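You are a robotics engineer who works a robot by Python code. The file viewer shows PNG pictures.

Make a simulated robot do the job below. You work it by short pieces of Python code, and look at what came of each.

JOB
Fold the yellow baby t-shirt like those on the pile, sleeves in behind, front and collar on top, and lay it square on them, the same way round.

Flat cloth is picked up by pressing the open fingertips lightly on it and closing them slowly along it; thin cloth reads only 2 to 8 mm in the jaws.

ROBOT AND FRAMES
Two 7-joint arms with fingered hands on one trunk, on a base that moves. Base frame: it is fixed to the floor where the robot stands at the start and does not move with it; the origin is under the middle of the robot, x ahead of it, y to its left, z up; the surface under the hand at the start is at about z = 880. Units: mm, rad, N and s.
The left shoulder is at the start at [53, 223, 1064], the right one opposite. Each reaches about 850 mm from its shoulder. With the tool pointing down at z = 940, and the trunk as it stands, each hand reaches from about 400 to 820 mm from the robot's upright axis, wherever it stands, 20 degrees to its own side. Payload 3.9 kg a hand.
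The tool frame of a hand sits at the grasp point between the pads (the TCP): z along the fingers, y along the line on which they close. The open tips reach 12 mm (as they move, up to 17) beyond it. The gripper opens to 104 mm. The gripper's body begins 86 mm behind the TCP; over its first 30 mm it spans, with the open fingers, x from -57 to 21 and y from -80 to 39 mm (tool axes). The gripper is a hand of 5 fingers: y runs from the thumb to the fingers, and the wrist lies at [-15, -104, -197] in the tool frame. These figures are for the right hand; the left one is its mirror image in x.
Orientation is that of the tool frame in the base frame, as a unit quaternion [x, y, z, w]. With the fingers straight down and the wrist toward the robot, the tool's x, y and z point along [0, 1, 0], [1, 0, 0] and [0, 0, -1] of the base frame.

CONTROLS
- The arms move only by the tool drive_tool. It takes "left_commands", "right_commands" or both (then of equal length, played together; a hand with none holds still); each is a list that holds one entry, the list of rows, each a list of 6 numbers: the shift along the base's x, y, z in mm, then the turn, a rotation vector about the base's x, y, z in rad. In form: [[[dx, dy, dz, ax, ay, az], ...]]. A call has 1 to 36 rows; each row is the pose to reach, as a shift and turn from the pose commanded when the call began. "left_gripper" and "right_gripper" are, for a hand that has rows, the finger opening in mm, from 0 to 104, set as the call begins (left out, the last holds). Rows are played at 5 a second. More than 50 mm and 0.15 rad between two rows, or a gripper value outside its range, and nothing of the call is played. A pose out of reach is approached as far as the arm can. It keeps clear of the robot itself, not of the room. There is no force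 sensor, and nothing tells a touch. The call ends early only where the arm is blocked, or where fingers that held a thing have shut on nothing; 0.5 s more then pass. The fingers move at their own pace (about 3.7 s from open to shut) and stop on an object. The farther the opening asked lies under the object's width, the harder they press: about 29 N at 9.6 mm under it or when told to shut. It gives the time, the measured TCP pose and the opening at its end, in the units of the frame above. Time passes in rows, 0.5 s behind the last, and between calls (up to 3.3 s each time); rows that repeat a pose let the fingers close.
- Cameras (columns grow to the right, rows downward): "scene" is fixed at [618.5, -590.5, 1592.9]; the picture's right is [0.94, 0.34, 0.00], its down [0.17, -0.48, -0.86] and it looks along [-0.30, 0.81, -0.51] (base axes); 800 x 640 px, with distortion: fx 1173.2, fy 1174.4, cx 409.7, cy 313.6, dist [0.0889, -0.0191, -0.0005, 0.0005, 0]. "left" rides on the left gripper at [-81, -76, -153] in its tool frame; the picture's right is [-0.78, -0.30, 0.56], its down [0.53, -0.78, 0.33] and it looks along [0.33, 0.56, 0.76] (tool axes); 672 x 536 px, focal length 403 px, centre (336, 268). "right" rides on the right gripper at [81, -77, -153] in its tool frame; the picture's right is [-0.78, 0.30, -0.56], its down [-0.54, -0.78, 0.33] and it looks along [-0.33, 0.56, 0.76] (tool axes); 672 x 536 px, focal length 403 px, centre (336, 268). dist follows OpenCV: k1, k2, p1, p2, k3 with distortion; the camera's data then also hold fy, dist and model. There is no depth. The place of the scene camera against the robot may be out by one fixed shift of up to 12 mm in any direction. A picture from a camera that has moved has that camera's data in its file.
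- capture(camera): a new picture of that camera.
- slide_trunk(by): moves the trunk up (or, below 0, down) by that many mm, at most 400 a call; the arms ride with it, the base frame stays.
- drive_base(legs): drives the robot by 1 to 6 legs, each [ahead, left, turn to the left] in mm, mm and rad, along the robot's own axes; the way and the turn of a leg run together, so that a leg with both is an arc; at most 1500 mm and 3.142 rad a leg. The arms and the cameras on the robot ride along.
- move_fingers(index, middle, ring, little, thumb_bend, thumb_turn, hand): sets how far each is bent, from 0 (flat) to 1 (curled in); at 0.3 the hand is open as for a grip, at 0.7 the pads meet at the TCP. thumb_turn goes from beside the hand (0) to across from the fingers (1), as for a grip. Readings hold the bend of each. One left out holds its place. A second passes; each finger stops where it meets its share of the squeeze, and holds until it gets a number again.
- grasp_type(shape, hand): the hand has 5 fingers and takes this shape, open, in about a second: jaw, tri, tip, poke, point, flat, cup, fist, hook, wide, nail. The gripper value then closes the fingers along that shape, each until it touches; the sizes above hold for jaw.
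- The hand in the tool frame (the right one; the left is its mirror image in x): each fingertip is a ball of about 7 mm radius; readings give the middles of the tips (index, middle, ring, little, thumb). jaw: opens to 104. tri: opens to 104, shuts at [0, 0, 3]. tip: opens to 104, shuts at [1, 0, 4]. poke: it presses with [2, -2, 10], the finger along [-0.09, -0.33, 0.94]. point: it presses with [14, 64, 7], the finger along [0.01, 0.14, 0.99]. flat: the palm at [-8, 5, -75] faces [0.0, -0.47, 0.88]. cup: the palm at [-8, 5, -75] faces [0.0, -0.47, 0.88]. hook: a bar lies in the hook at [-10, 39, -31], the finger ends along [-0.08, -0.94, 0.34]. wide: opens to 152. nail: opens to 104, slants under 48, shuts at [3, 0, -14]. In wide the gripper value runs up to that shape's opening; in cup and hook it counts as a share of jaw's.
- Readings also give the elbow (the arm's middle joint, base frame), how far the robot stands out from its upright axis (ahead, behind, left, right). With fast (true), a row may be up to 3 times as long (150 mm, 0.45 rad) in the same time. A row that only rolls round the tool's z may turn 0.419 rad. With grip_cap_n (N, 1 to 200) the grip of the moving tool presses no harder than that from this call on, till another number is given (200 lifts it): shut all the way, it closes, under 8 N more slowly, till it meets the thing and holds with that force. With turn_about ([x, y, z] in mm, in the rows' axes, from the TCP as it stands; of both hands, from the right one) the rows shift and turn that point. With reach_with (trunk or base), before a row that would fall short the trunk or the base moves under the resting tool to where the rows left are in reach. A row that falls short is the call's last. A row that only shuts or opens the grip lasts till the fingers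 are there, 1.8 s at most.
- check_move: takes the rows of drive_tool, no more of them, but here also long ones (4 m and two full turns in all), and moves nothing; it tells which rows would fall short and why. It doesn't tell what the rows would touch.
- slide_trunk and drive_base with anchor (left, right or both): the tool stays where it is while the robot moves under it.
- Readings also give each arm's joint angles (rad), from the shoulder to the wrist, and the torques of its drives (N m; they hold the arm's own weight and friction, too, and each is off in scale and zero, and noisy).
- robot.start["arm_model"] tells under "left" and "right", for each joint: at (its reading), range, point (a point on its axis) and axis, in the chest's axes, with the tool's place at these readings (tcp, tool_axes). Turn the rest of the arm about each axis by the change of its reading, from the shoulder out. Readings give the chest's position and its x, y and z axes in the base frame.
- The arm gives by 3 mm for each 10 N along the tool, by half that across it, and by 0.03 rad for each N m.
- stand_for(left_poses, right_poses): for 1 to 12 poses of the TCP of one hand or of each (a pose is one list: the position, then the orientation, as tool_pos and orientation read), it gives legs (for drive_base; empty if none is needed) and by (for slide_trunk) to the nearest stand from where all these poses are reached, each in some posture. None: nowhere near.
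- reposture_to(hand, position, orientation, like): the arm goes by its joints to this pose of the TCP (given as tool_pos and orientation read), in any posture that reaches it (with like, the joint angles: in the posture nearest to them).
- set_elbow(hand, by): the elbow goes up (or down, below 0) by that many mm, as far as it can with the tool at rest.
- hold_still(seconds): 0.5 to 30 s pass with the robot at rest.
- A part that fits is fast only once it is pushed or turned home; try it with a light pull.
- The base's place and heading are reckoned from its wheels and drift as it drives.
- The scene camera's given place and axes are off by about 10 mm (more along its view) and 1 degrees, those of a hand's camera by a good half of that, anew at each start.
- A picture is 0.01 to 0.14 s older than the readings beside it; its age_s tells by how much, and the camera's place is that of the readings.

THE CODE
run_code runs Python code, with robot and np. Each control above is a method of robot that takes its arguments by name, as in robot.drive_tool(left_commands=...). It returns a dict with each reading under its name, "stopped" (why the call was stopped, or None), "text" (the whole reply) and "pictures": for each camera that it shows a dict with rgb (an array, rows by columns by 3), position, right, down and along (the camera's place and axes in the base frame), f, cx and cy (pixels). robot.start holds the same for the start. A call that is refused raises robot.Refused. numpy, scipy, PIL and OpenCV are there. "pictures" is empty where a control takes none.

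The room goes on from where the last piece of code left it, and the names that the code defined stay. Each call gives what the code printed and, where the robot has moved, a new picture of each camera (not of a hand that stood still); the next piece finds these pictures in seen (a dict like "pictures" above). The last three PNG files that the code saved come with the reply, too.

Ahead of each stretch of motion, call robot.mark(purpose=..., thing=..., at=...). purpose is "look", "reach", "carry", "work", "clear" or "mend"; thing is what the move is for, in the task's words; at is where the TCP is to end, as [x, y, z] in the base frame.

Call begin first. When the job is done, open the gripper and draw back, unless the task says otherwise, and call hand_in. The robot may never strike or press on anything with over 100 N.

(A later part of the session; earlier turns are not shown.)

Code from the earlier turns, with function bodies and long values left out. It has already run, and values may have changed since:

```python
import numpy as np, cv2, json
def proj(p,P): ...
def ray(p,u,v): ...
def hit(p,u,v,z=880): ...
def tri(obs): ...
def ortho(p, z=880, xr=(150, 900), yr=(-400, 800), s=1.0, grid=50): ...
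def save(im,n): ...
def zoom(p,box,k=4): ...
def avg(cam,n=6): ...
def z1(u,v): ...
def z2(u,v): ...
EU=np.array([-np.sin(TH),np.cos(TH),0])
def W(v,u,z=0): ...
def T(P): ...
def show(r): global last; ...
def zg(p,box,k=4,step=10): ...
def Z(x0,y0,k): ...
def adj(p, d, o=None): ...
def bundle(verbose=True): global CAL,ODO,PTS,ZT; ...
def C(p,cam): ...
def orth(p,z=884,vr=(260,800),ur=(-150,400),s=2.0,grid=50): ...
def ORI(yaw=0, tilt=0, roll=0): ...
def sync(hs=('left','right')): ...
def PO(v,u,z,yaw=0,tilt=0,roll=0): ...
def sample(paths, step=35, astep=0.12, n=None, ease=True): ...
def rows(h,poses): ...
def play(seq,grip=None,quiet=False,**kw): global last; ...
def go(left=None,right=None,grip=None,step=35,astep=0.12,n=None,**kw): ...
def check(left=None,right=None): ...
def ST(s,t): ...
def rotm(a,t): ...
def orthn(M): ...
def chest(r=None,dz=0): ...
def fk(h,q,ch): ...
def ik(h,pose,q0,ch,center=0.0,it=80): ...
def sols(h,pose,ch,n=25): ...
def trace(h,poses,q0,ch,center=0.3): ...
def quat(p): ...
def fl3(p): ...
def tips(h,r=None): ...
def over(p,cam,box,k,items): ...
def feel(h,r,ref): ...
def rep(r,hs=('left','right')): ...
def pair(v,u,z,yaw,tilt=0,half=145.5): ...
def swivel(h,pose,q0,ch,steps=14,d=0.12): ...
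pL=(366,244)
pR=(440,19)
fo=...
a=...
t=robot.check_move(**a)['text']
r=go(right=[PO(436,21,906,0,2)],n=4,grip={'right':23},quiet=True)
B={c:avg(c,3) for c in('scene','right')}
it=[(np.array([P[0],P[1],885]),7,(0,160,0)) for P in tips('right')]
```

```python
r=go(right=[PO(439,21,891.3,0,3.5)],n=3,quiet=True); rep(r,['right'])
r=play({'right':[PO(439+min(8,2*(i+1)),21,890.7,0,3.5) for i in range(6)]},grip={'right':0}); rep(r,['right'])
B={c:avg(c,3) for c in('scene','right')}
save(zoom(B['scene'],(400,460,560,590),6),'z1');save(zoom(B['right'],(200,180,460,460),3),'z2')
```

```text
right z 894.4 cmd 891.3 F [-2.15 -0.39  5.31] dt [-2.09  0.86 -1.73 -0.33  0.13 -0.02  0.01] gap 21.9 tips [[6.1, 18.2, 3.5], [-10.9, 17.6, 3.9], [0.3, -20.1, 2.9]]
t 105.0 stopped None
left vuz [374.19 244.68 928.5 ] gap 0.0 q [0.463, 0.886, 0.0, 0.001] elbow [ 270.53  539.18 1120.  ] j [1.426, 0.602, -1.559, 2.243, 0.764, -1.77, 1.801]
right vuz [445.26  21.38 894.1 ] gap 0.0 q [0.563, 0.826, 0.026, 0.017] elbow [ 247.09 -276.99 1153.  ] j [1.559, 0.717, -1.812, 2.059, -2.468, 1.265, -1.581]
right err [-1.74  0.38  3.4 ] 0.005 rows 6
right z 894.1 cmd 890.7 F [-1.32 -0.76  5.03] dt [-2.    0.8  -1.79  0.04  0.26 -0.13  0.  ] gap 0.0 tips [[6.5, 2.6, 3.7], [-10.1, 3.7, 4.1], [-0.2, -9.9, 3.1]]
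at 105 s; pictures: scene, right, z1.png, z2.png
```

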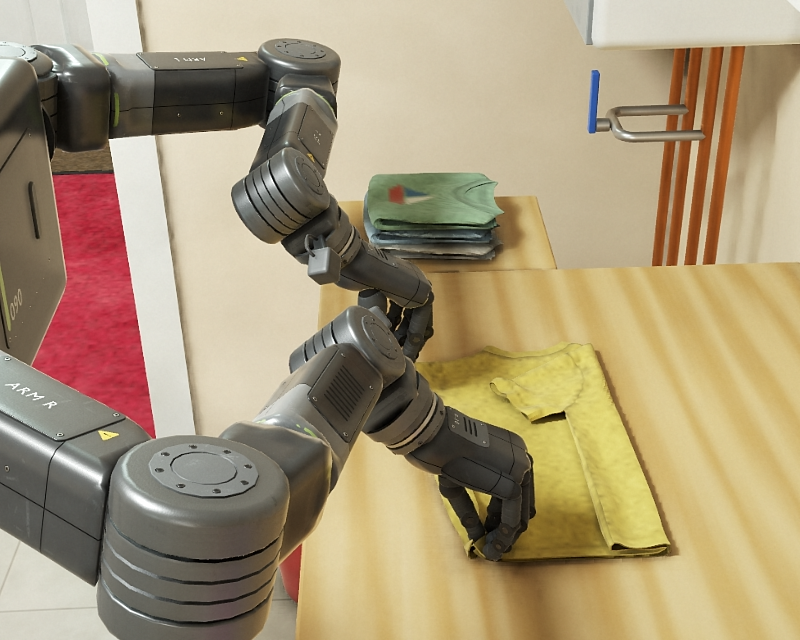

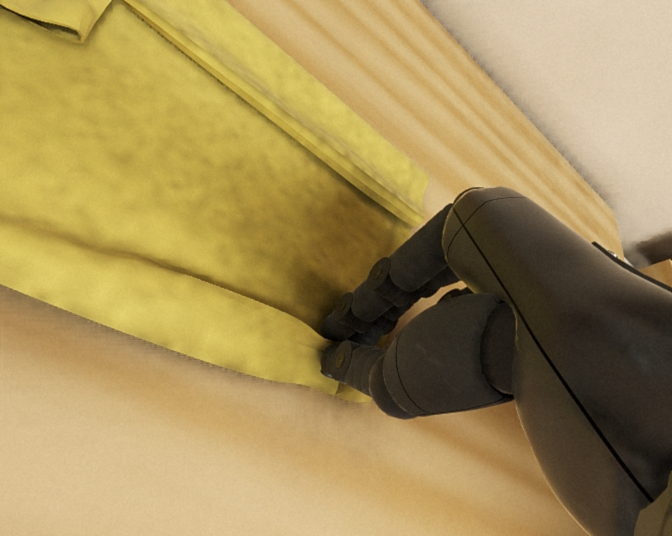

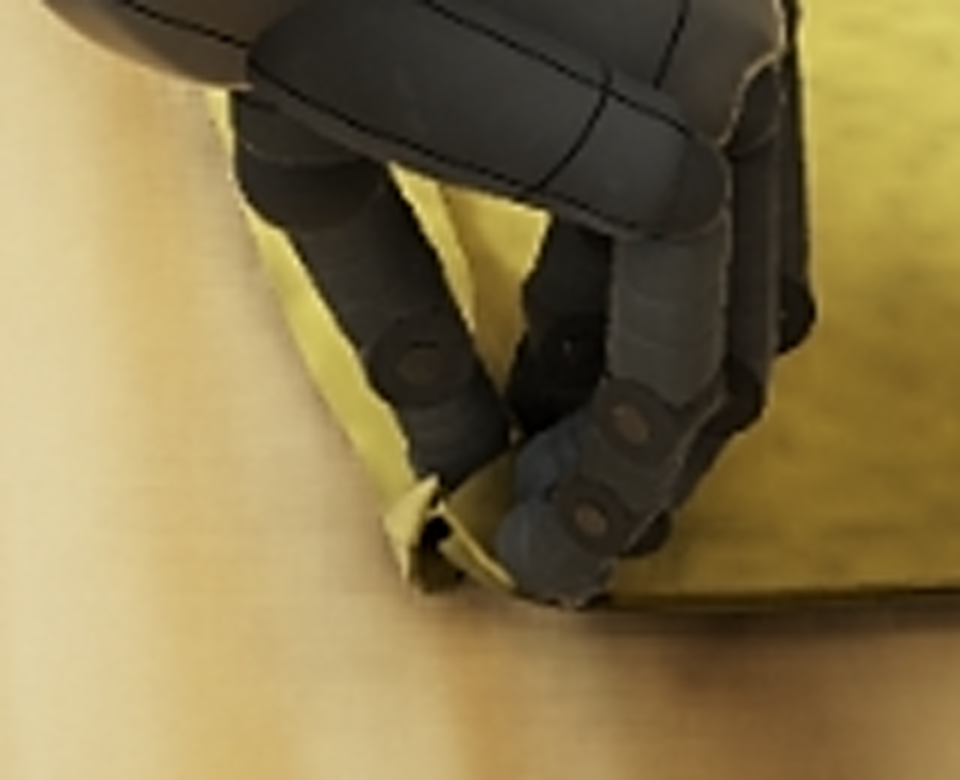

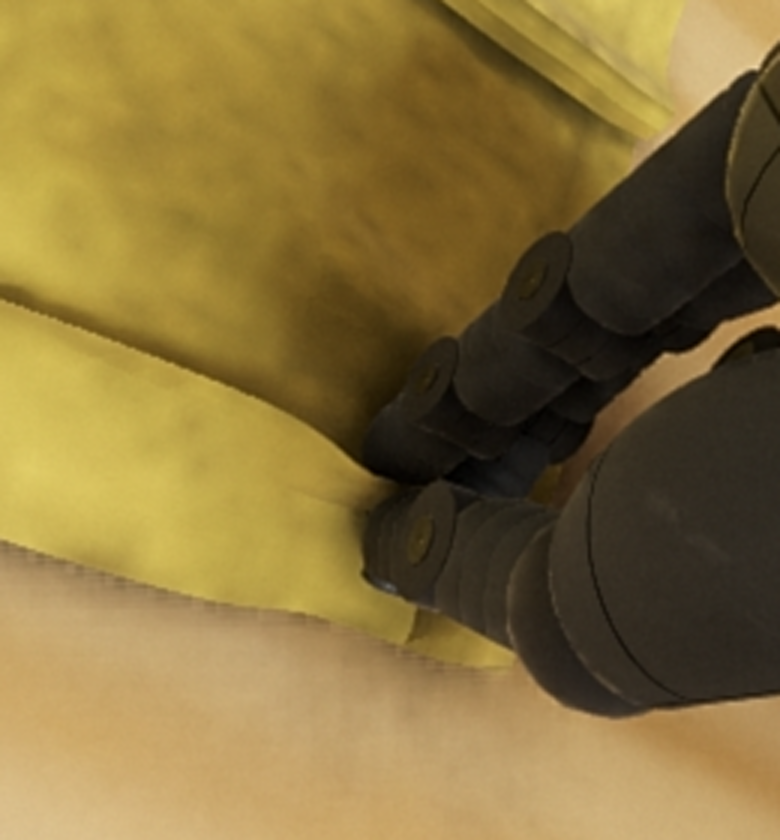

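```python
robot.mark(purpose='work',thing='yellow baby t-shirt (fold the near side in)',at=fl3(W(464,22,910)))
fo=[(PO(395,246,948,8,-3),PO(448,21,903,0,0)),(PO(432,247,962,0,-9),PO(453,21,911,0,-9)),(PO(483,250,946,-10,-18),PO(460,22,913,0,-18)),(PO(512,251,918,-16,-26),PO(465,22,911,0,-26))]
r=go(left=[a for a,b in fo],right=[b for a,b in fo],step=17,astep=0.09)
B={c:avg(c,3) for c in('scene','left','right')}
save(orth(C(B['scene'],'scene'),888,(340,680),(-40,400),2.8),'z1');save(zoom(B['scene'],(420,310,700,580),4),'z2')
```

```text
t 107.9 stopped None
left vuz [509.85 250.76 918.  ] gap 0.0 q [0.655, 0.722, -0.167, -0.147] elbow [ 297.17  489.83 1136.  ] j [1.489, 0.438, -1.471, 1.321, 1.342, -1.422, 0.613]
right vuz [463.79  22.51 911.9 ] gap 0.0 q [0.548, 0.806, -0.185, -0.125] elbow [ 276.17 -233.67 1177.  ] j [1.641, 0.562, -1.731, 1.578, -1.719, 1.325, -2.1]
left err [-2.15 -0.24  0.  ] 0.008 rows 11
right err [-1.21  0.51  0.9 ] 0.004 rows 11
at 110 s; pictures: scene, right, left, z1.png, z2.png
```

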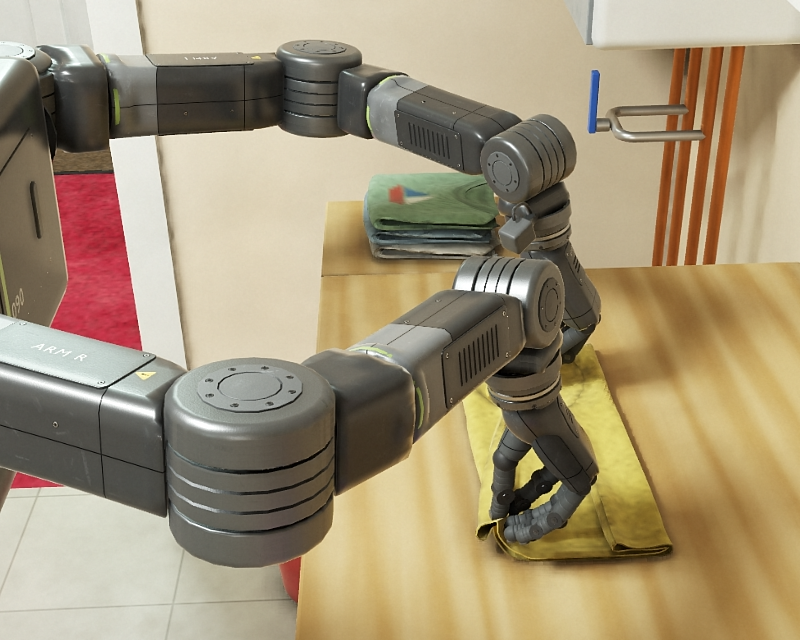

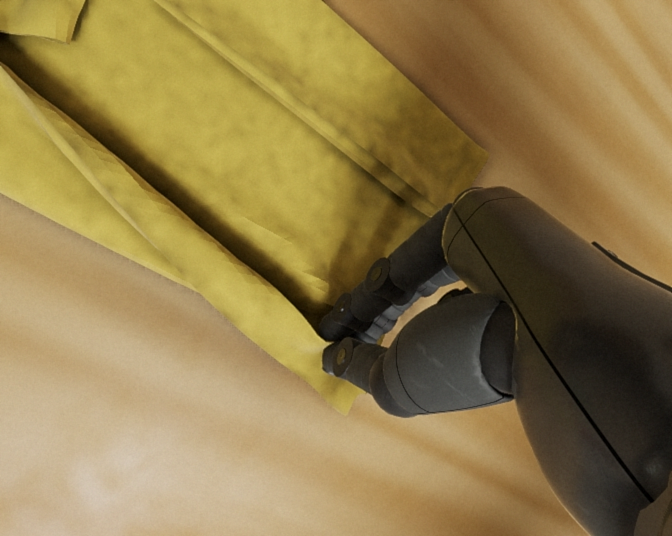

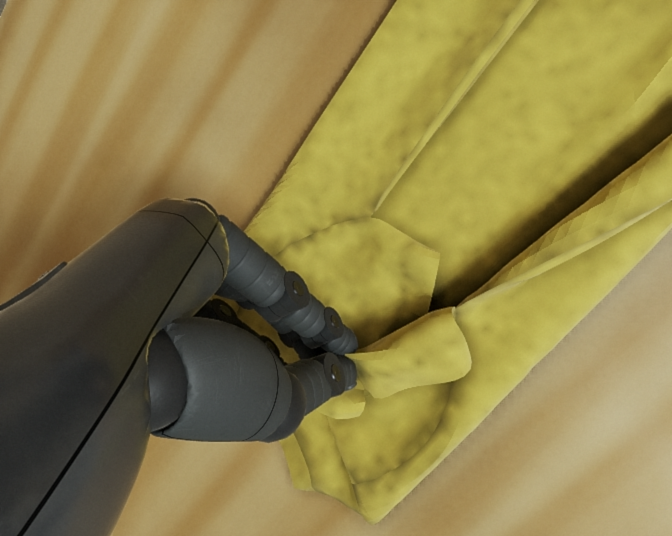

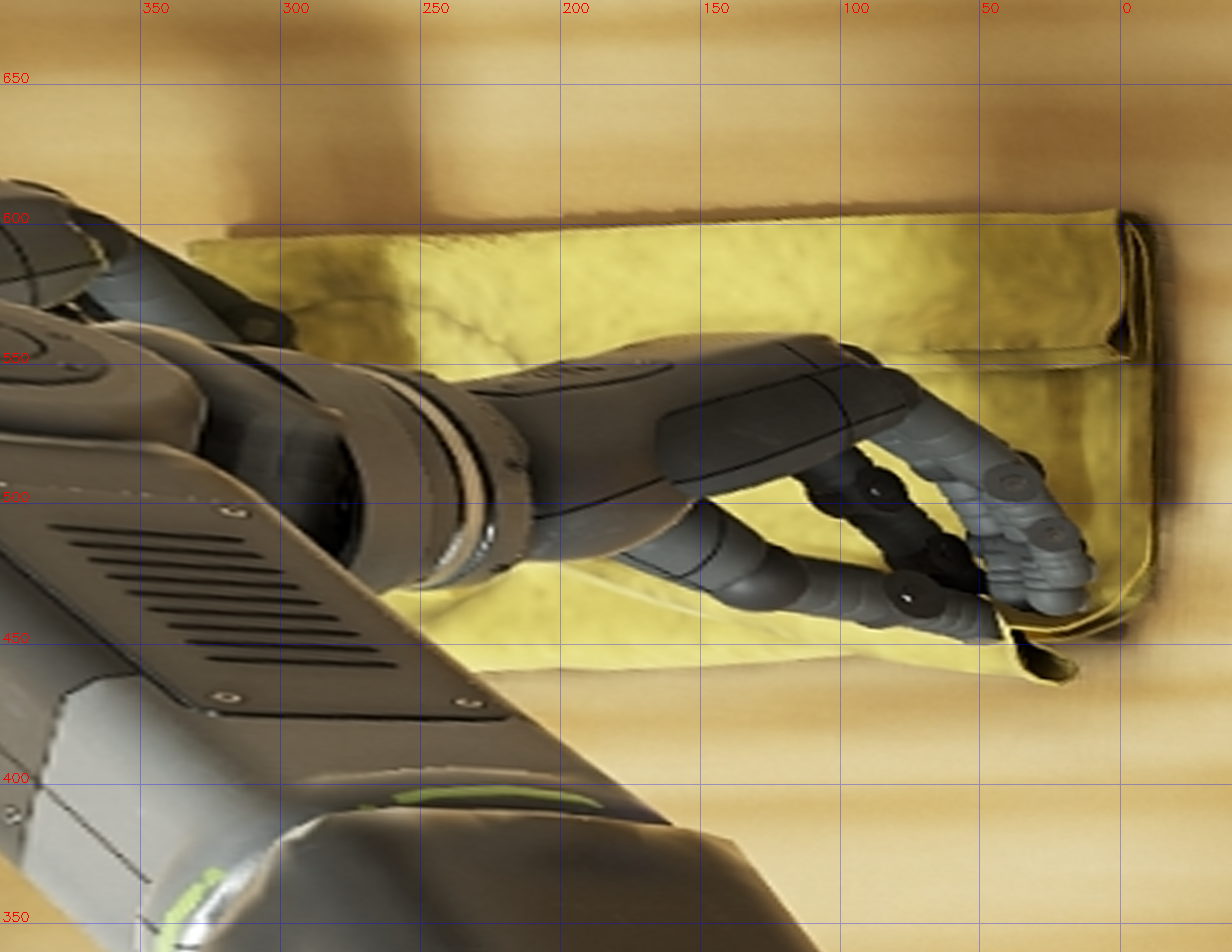

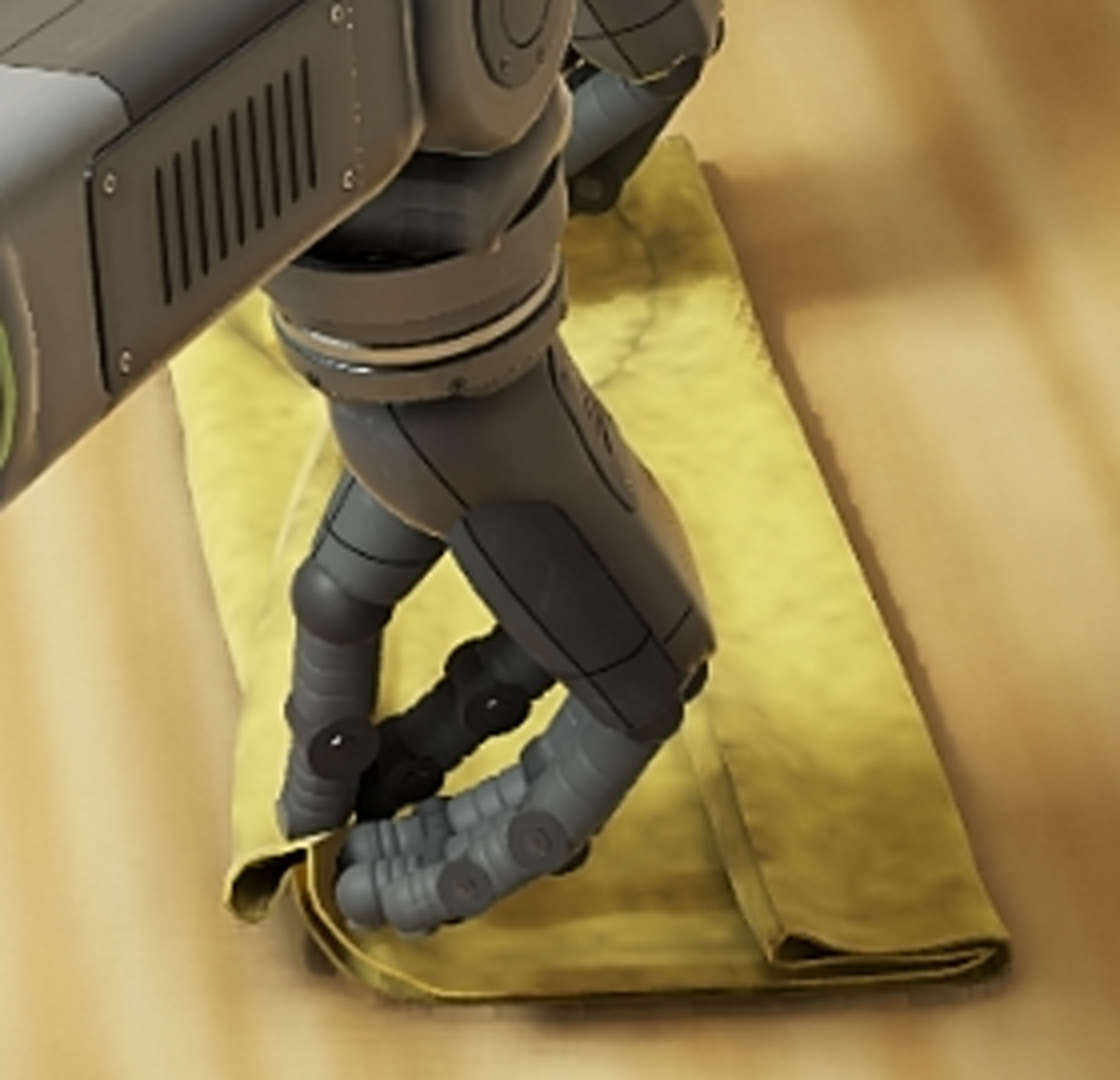

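```python
B={c:avg(c,3) for c in('left','right')}
save(orth(C(B['left'],'left'),888,(380,640),(-40,400),2.8),'z1');save(orth(C(B['right'],'right'),888,(380,640),(-40,400),2.8),'z2')
```

```text
at 110 s; pictures: z1.png, z2.png
```

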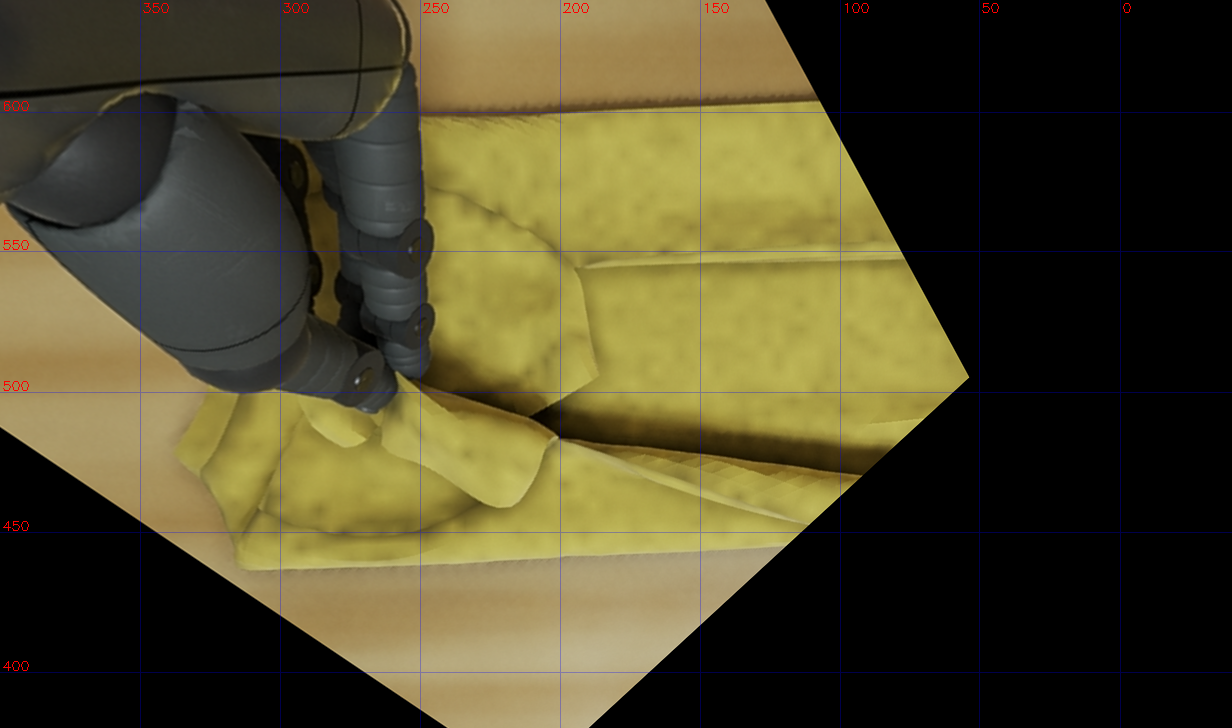

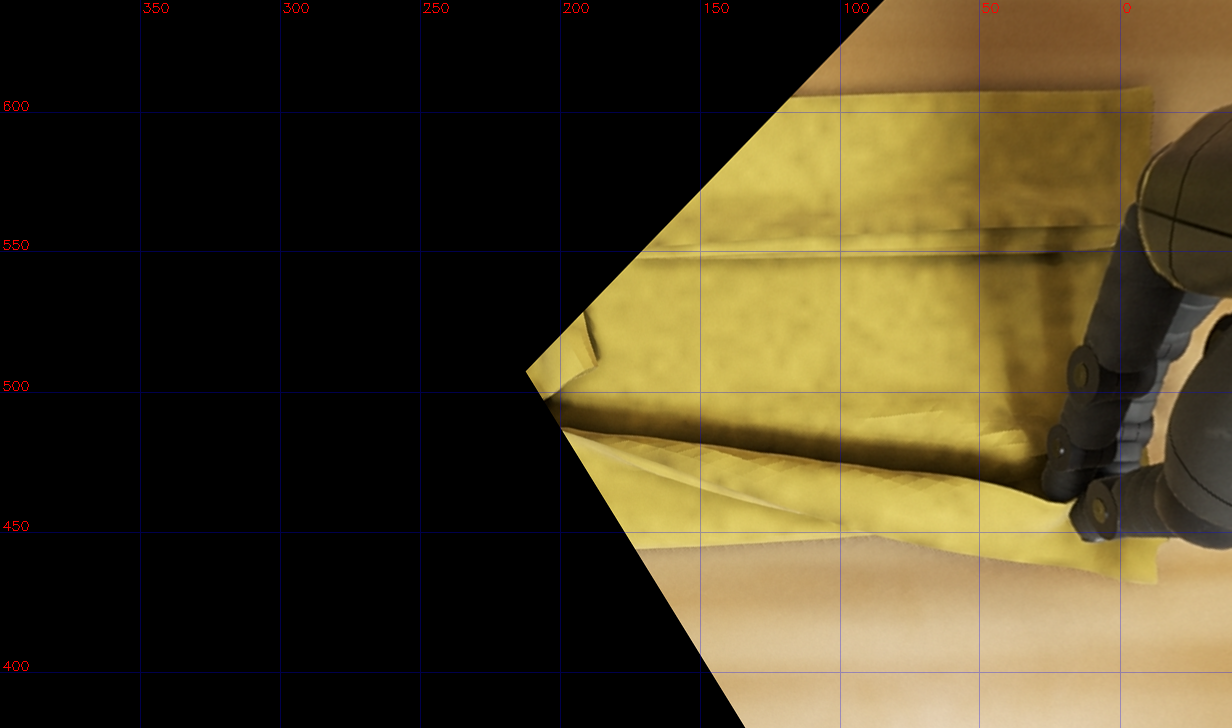

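```python
r=go(left=[PO(528,254,916,-18,-28)],right=[PO(477,22,908,0,-30)],n=3,quiet=True)
B={c:avg(c,2) for c in('left',)}
save(orth(C(B['left'],'left'),888,(380,640),(-40,400),2.8),'z1')
robot.mark(purpose='clear',thing='yellow baby t-shirt (hem corner)',at=fl3(W(474,20,925)))
r=go(right=[PO(482,22,913,0,-22),PO(472,20,926,0,-4)],n=6,grip={'right':64})
B={c:avg(c,3) for c in('scene','right')}
save(orth(C(B['right'],'right'),888,(380,640),(-40,400),2.8),'z2');save(zoom(B['scene'],(420,400,700,580),4),'z3')
```

```text
t 112.7 stopped None
left vuz [526.5  253.39 916.  ] gap 0.0 q [0.666, 0.707, -0.175, -0.163] elbow [ 304.08  472.02 1136.  ] j [1.492, 0.377, -1.466, 1.176, 1.37, -1.436, 0.487]
right vuz [470.87  20.02 926.9 ] gap 63.7 q [0.562, 0.827, -0.028, -0.019] elbow [ 255.62 -266.39 1182.  ] j [1.665, 0.679, -1.775, 1.902, -2.161, 1.23, -1.777]
right err [-1.13  0.02  0.9 ] 0.003 rows 6
at 113 s; pictures: scene, right, left, z1.png, z2.png, z3.png
```

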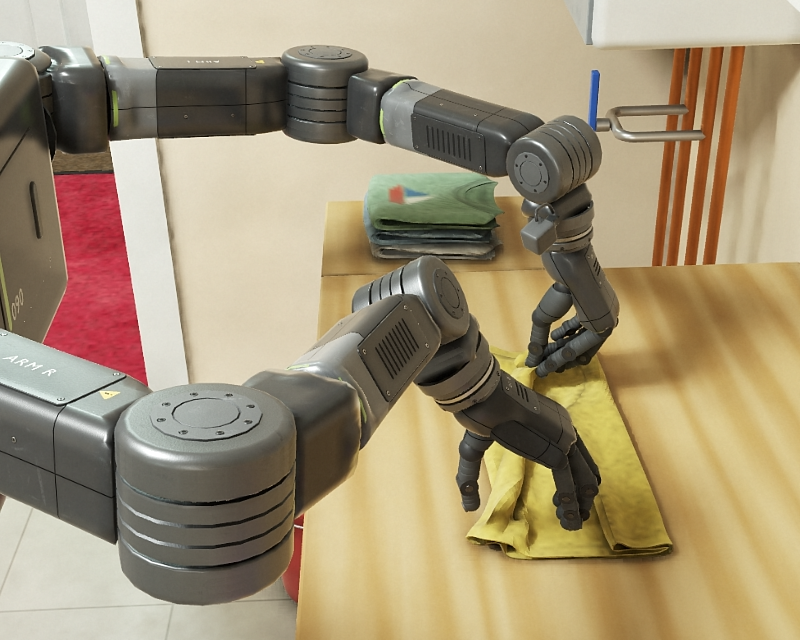

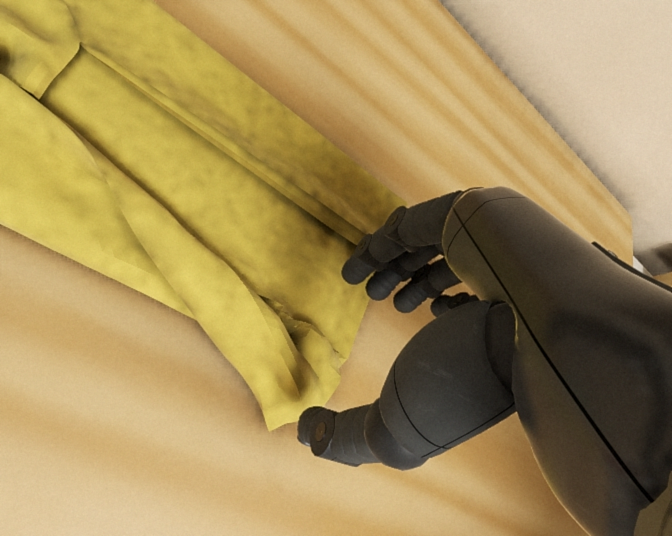

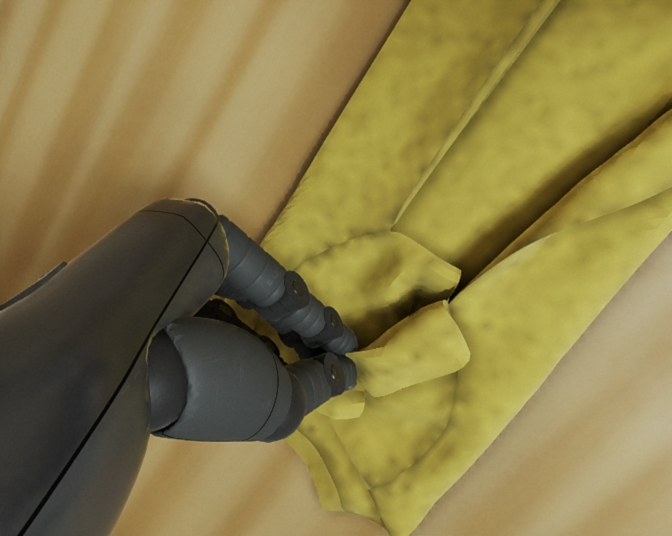

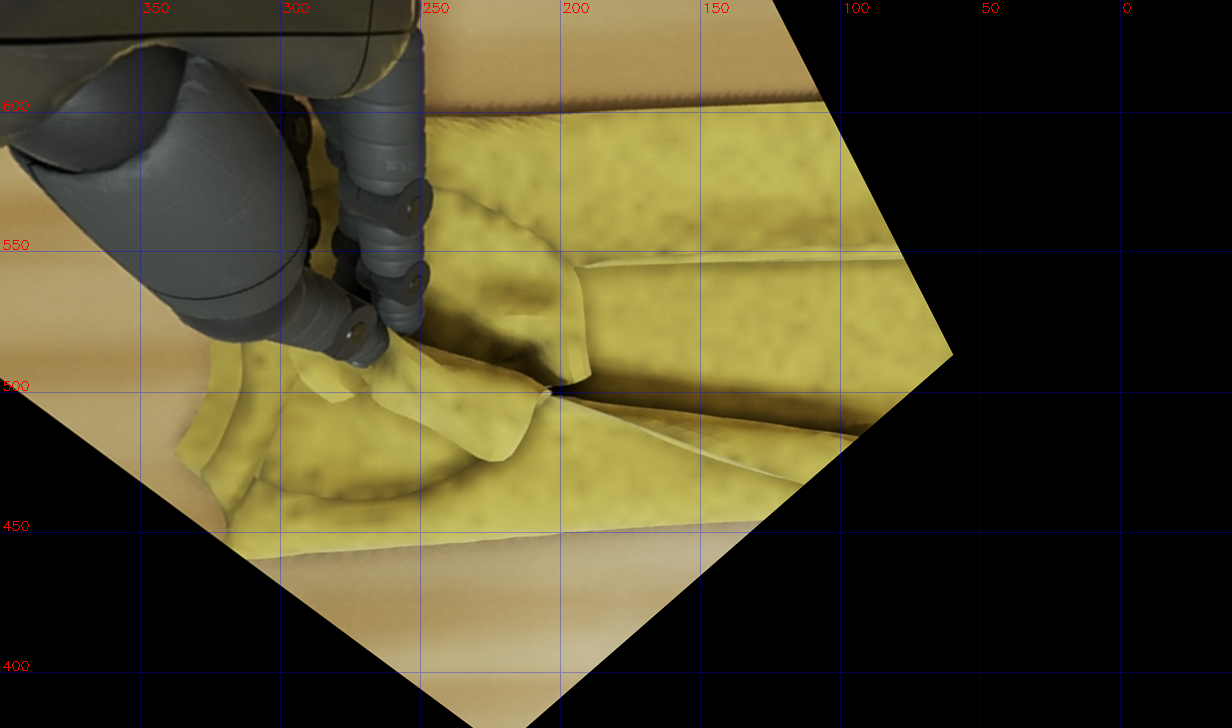

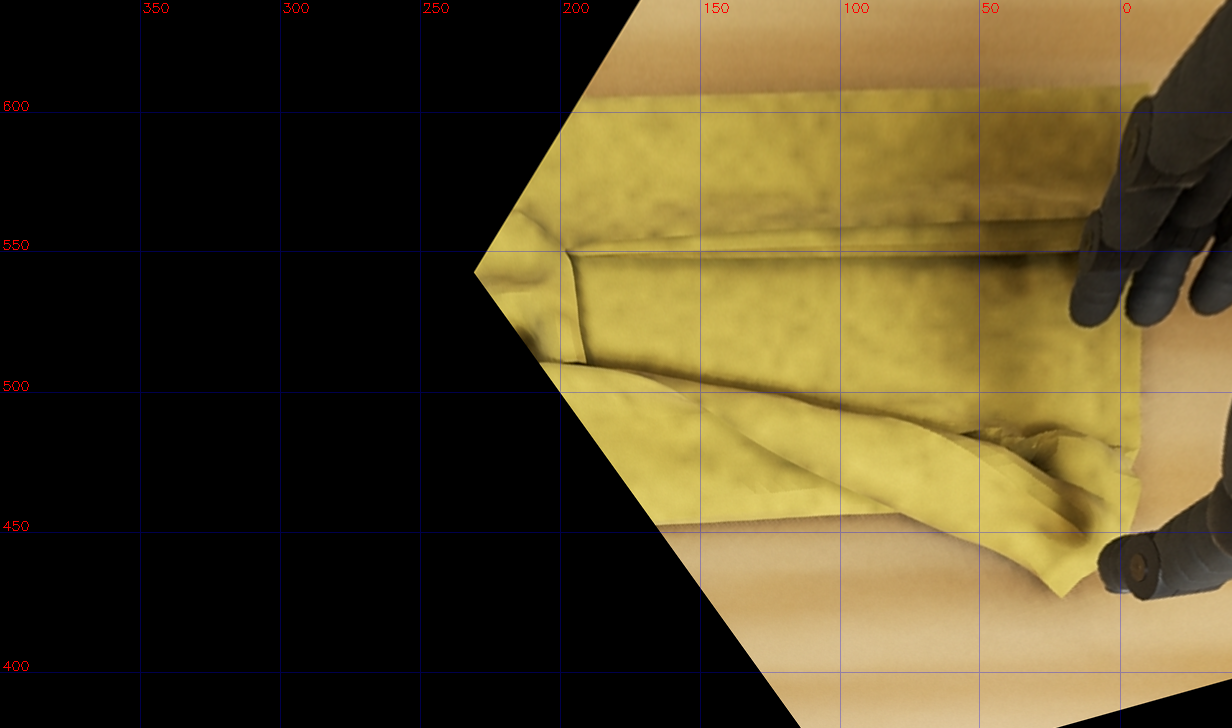

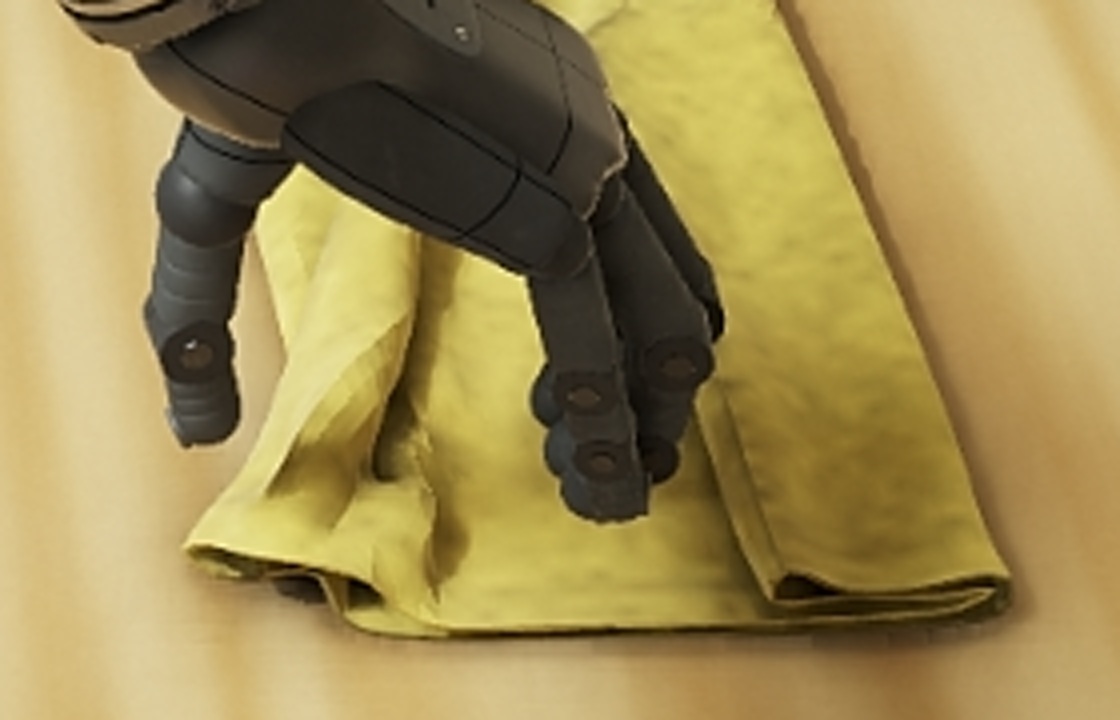

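```python
B={c:avg(c,4) for c in('scene','right')}
sB,rB=C(B['scene'],'scene'),C(B['right'],'right')
save(zoom(B['scene'],(450,480,560,575),10),'z1');save(zoom(B['right'],(170,260,380,450),6),'z2')
X,e=tri([(sB,466.5,536),(rB,268,431)]);print(T(X),e)
X,e=tri([(sB,492,490),(rB,195,318)]);print(T(X),e)
```

```text
[426.76  21.33 888.14] [array([-0.4,  0.1]), array([ 0.3, -0.8])]
[456.4   80.12 891.03] [array([ 0.4, -0.1]), array([-0.4,  0.7])]
at 113 s; pictures: z1.png, z2.png
```

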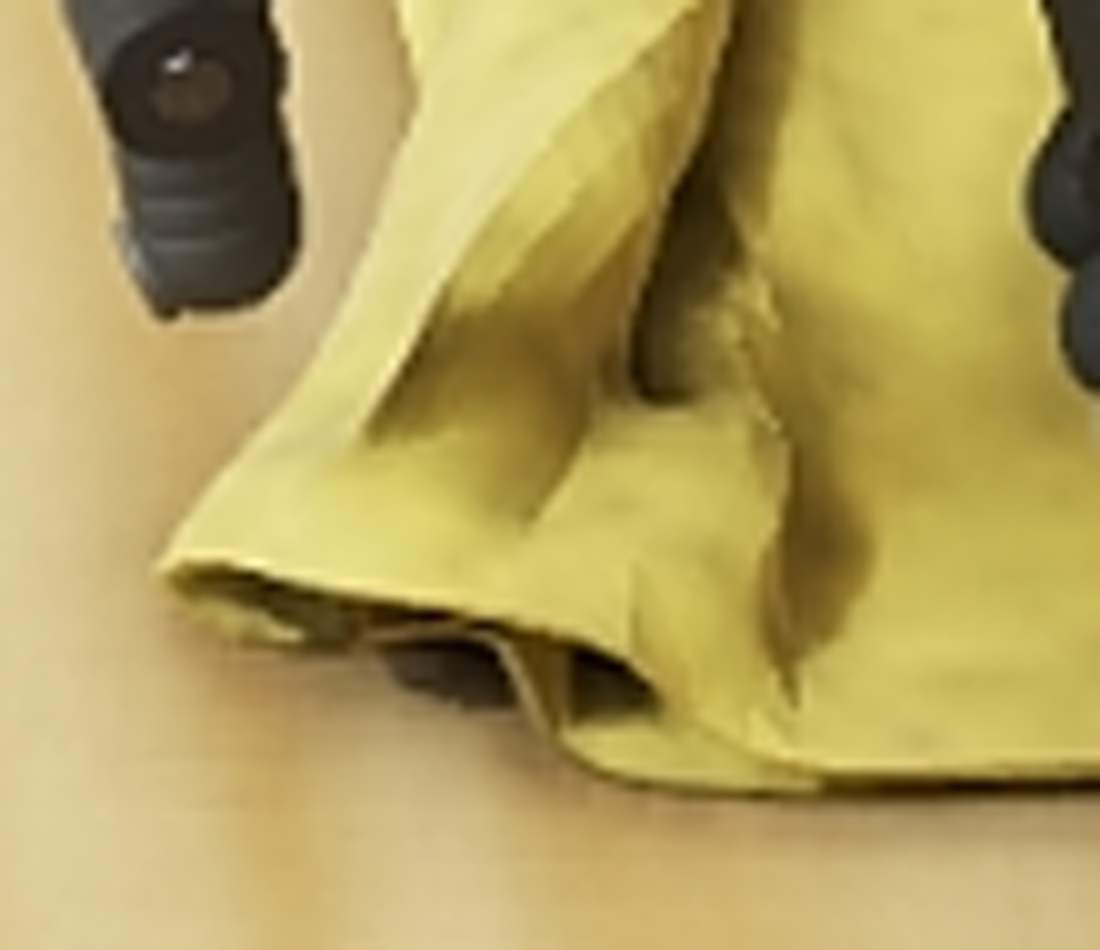

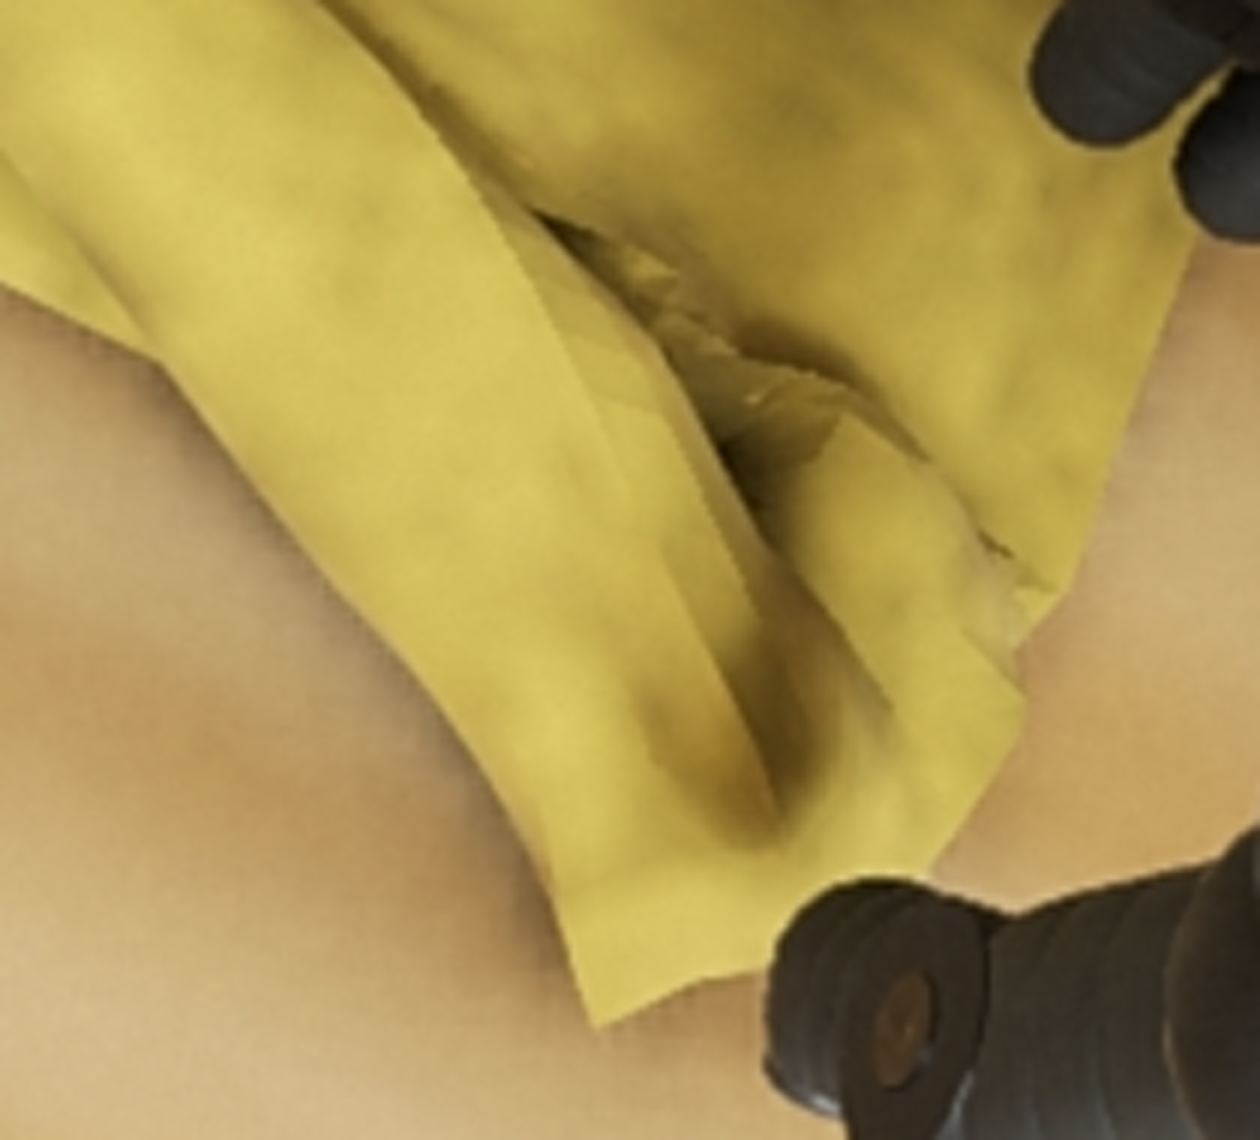

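```python
def TH_(h,v,u,z,yaw,tilt,k=4):
    R_=ORI(yaw,tilt); return (W(v,u,z)-R_.apply(np.array(last[h+'_fingertips'][k],float)),R_)
print(T(tips('right')))
Rp=[TH_('right',416,34,912,0,6),TH_('right',412,44,890,0,14),TH_('right',430,42,889.3,0,14),TH_('right',446,38,890.5,0,14),TH_('right',458,32,897,0,14)]
t=robot.check_move(right_commands=[rows('right',Rp)])['text'];print(t)
if 'fall short' not in t:
    robot.mark(purpose='mend',thing='yellow baby t-shirt (near hem corner fell outward)',at=fl3(Rp[-1][0]))
    r=go(right=Rp,step=11,astep=0.1)
    print(T(tips('right'))[4])
    B={c:avg(c,3) for c in('scene','right')}
    save(zoom(B['scene'],(430,460,590,575),7),'z1');save(zoom(B['right'],(150,240,420,500),4),'z2')
```

```text
[[509.83  25.55 920.35]
 [509.05   9.95 919.7 ]
 [509.82  -6.85 924.06]
 [512.61 -22.85 936.  ]
 [431.59  19.78 927.06]]
every row is in reach
right fingertips at the last pose, as now bent (base frame): [[481.0, 233.0, 915.0], [487.0, 217.0, 915.0], [493.0, 202.0, 919.0], [497.0, 186.0, 931.0], [412.0, 199.0, 897.0]]
t 115.3 stopped None
left vuz [526.5  253.39 916.  ] gap 0.0 q [0.666, 0.707, -0.175, -0.163] elbow [ 304.08  472.02 1136.  ] j [1.492, 0.379, -1.466, 1.178, 1.372, -1.438, 0.487]
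right vuz [494.19  31.83 909.6 ] gap 63.7 q [0.559, 0.82, 0.101, 0.069] elbow [ 258.76 -261.19 1157.  ] j [1.581, 0.658, -1.861, 1.988, -2.66, 1.232, -1.489]
right err [-1.24 -0.47  0.69] 0.005 rows 10
[456.77  31.7  897.66]
at 116 s; pictures: scene, right, z1.png, z2.png
```

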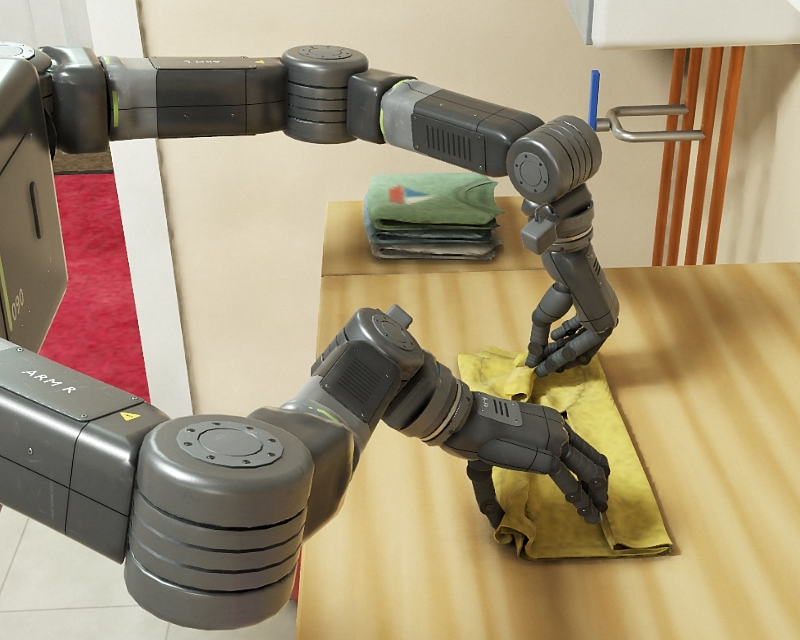

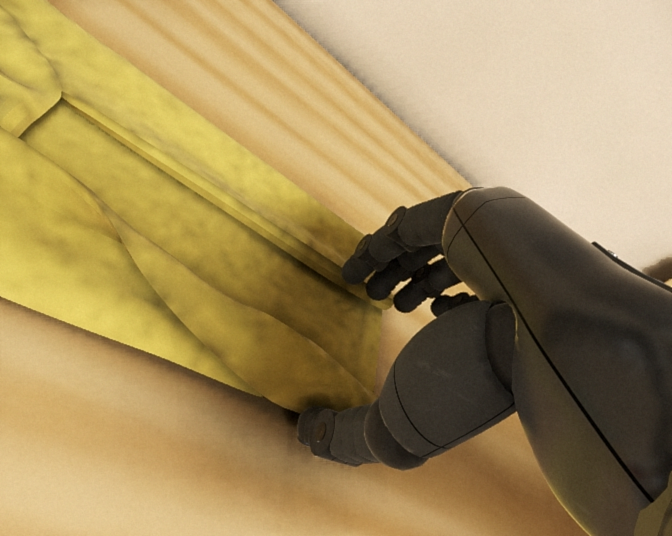

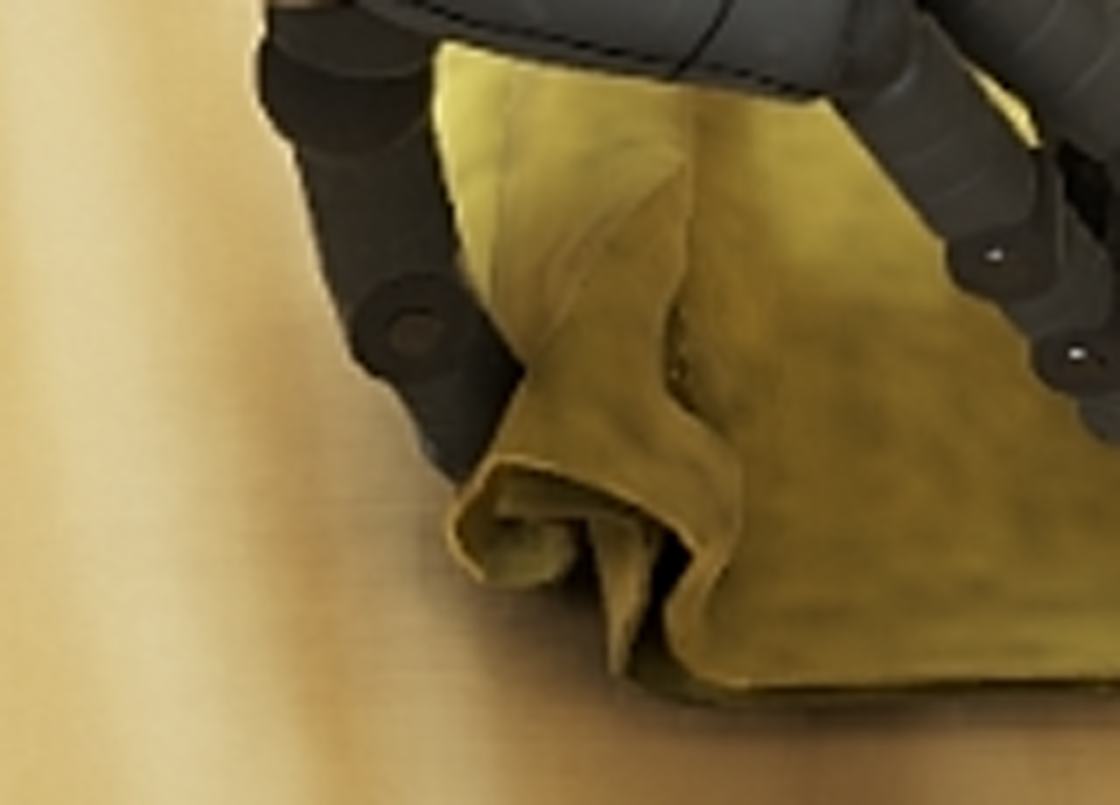

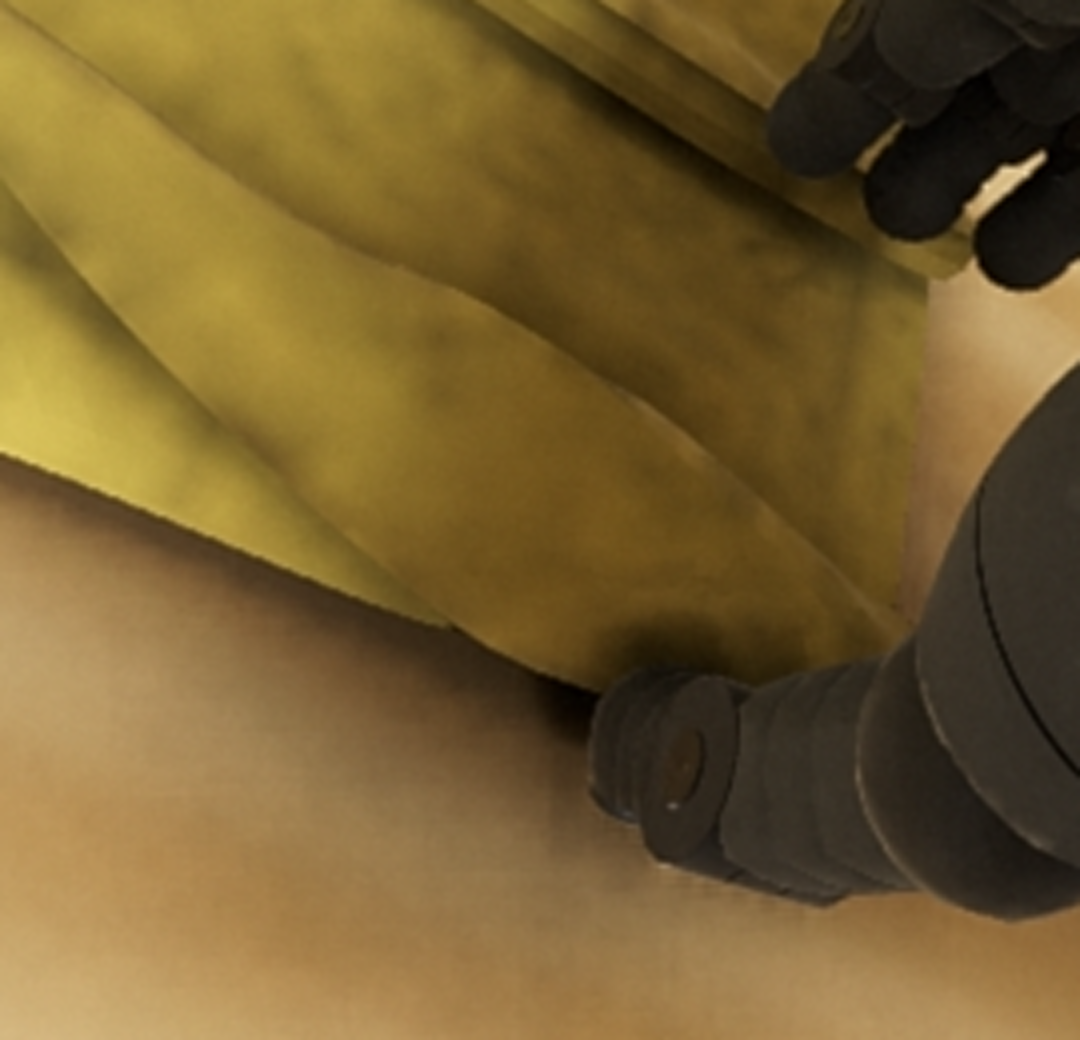

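```python
sB,rB=C(B['scene'],'scene'),C(B['right'],'right')
fs=Z(430,460,7)
def hitu(p,a,b,u):
    d=ray(p,a,b);t=(u-p['position']@EU)/(d@EU);return T(p['position']+t*d)
for n,a in(('top',(510,458)),('outer',(450,525)),('tube bottom',(500,587)),('front base',(620,675)),('back shoulder',(698,555)),('back base',(735,683)),('crest',(690,160)),('crest2',(668,385))):
    print(n,[hitu(sB,*fs(*a),u).round() for u in((-8,2,12) if 'crest' not in n else (20,40,60,80))])
fr=Z(150,240,4)
for n,b in(('crest a',(450,287)),('crest b',(640,400)),('crest c',(890,620)),('cross',(455,628))):
    print(n,[(T(hit(rB,*fr(*b),z)).round(),((proj(sB,hit(rB,*fr(*b),z))-[430,460]+.5)*7).round()) for z in(890,900,910)])
```

```text
top [array([455.,  -8., 925.]), array([456.,   2., 916.]), array([458.,  12., 907.])]
outer [array([448.,  -8., 914.]), array([449.,   2., 906.]), array([450.,  12., 897.])]
tube bottom [array([454.,  -8., 904.]), array([456.,   2., 895.]), array([457.,  12., 886.])]
front base [array([469.,  -8., 889.]), array([471.,   2., 880.]), array([473.,  12., 871.])]
back shoulder [array([479.,  -8., 908.]), array([480.,   2., 899.]), array([482.,  12., 890.])]
back base [array([484.,  -8., 887.]), array([486.,   2., 878.]), array([487.,  12., 869.])]
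crest [array([480.,  20., 947.]), array([483.,  40., 931.]), array([486.,  60., 915.]), array([490.,  80., 898.])]
crest2 [array([478.,  20., 911.]), array([482.,  40., 894.]), array([485.,  60., 877.]), array([488.,  80., 860.])]
crest a [(array([501.,  68., 890.]), array([783., 264.])), (array([492.,  71., 900.]), array([722., 191.])), (array([484.,  75., 910.]), array([660., 118.]))]
crest b [(array([501.,  39., 890.]), array([816., 409.])), (array([493.,  44., 900.]), array([750., 324.])), (array([484.,  50., 910.]), array([685., 240.]))]
crest c [(array([491.,  -5., 890.]), array([786., 645.])), (array([483.,   4., 900.]), array([721., 541.])), (array([476.,  12., 910.]), array([655., 438.]))]
cross [(array([462.,  54., 890.]), array([500., 345.])), (array([456.,  58., 900.]), array([456., 266.])), (array([451.,  62., 910.]), array([413., 186.]))]
at 116 s; pictures: none, as the robot has not moved
```

```python
n=11
seq={'right':[PO(495-27*(i+1)/n,32-8*(i+1)/n,909+1.5*np.sin(np.pi*(i+1)/n),0,14-7*(i+1)/n) for i in range(n)]}
r=play(seq,grip={'right':0}); print(r['right_fingertips'])
B={c:avg(c,2) for c in('scene','right')}
save(zoom(B['scene'],(430,460,590,575),7),'z1');save(zoom(B['right'],(150,240,420,500),4),'z2')
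```

```text
t 118.2 stopped None
left vuz [526.5  253.39 916.  ] gap 0.0 q [0.666, 0.707, -0.175, -0.163] elbow [ 304.08  472.02 1136.  ] j [1.492, 0.379, -1.466, 1.176, 1.372, -1.438, 0.487]
right vuz [467.06  24.22 909.6 ] gap 0.0 q [0.562, 0.825, 0.053, 0.033] elbow [ 251.21 -272.06 1166.  ] j [1.614, 0.696, -1.845, 2.033, -2.496, 1.237, -1.552]
right err [-0.94  0.22  0.6 ] 0.007 rows 11
[[7.9, 3.4, 3.7], [-10.9, 1.4, 4.3], [-26.4, -0.4, 1.7], [-43.2, 1.8, -12.7], [1.0, -11.1, 4.5]]
at 119 s; pictures: scene, right, z1.png, z2.png
```

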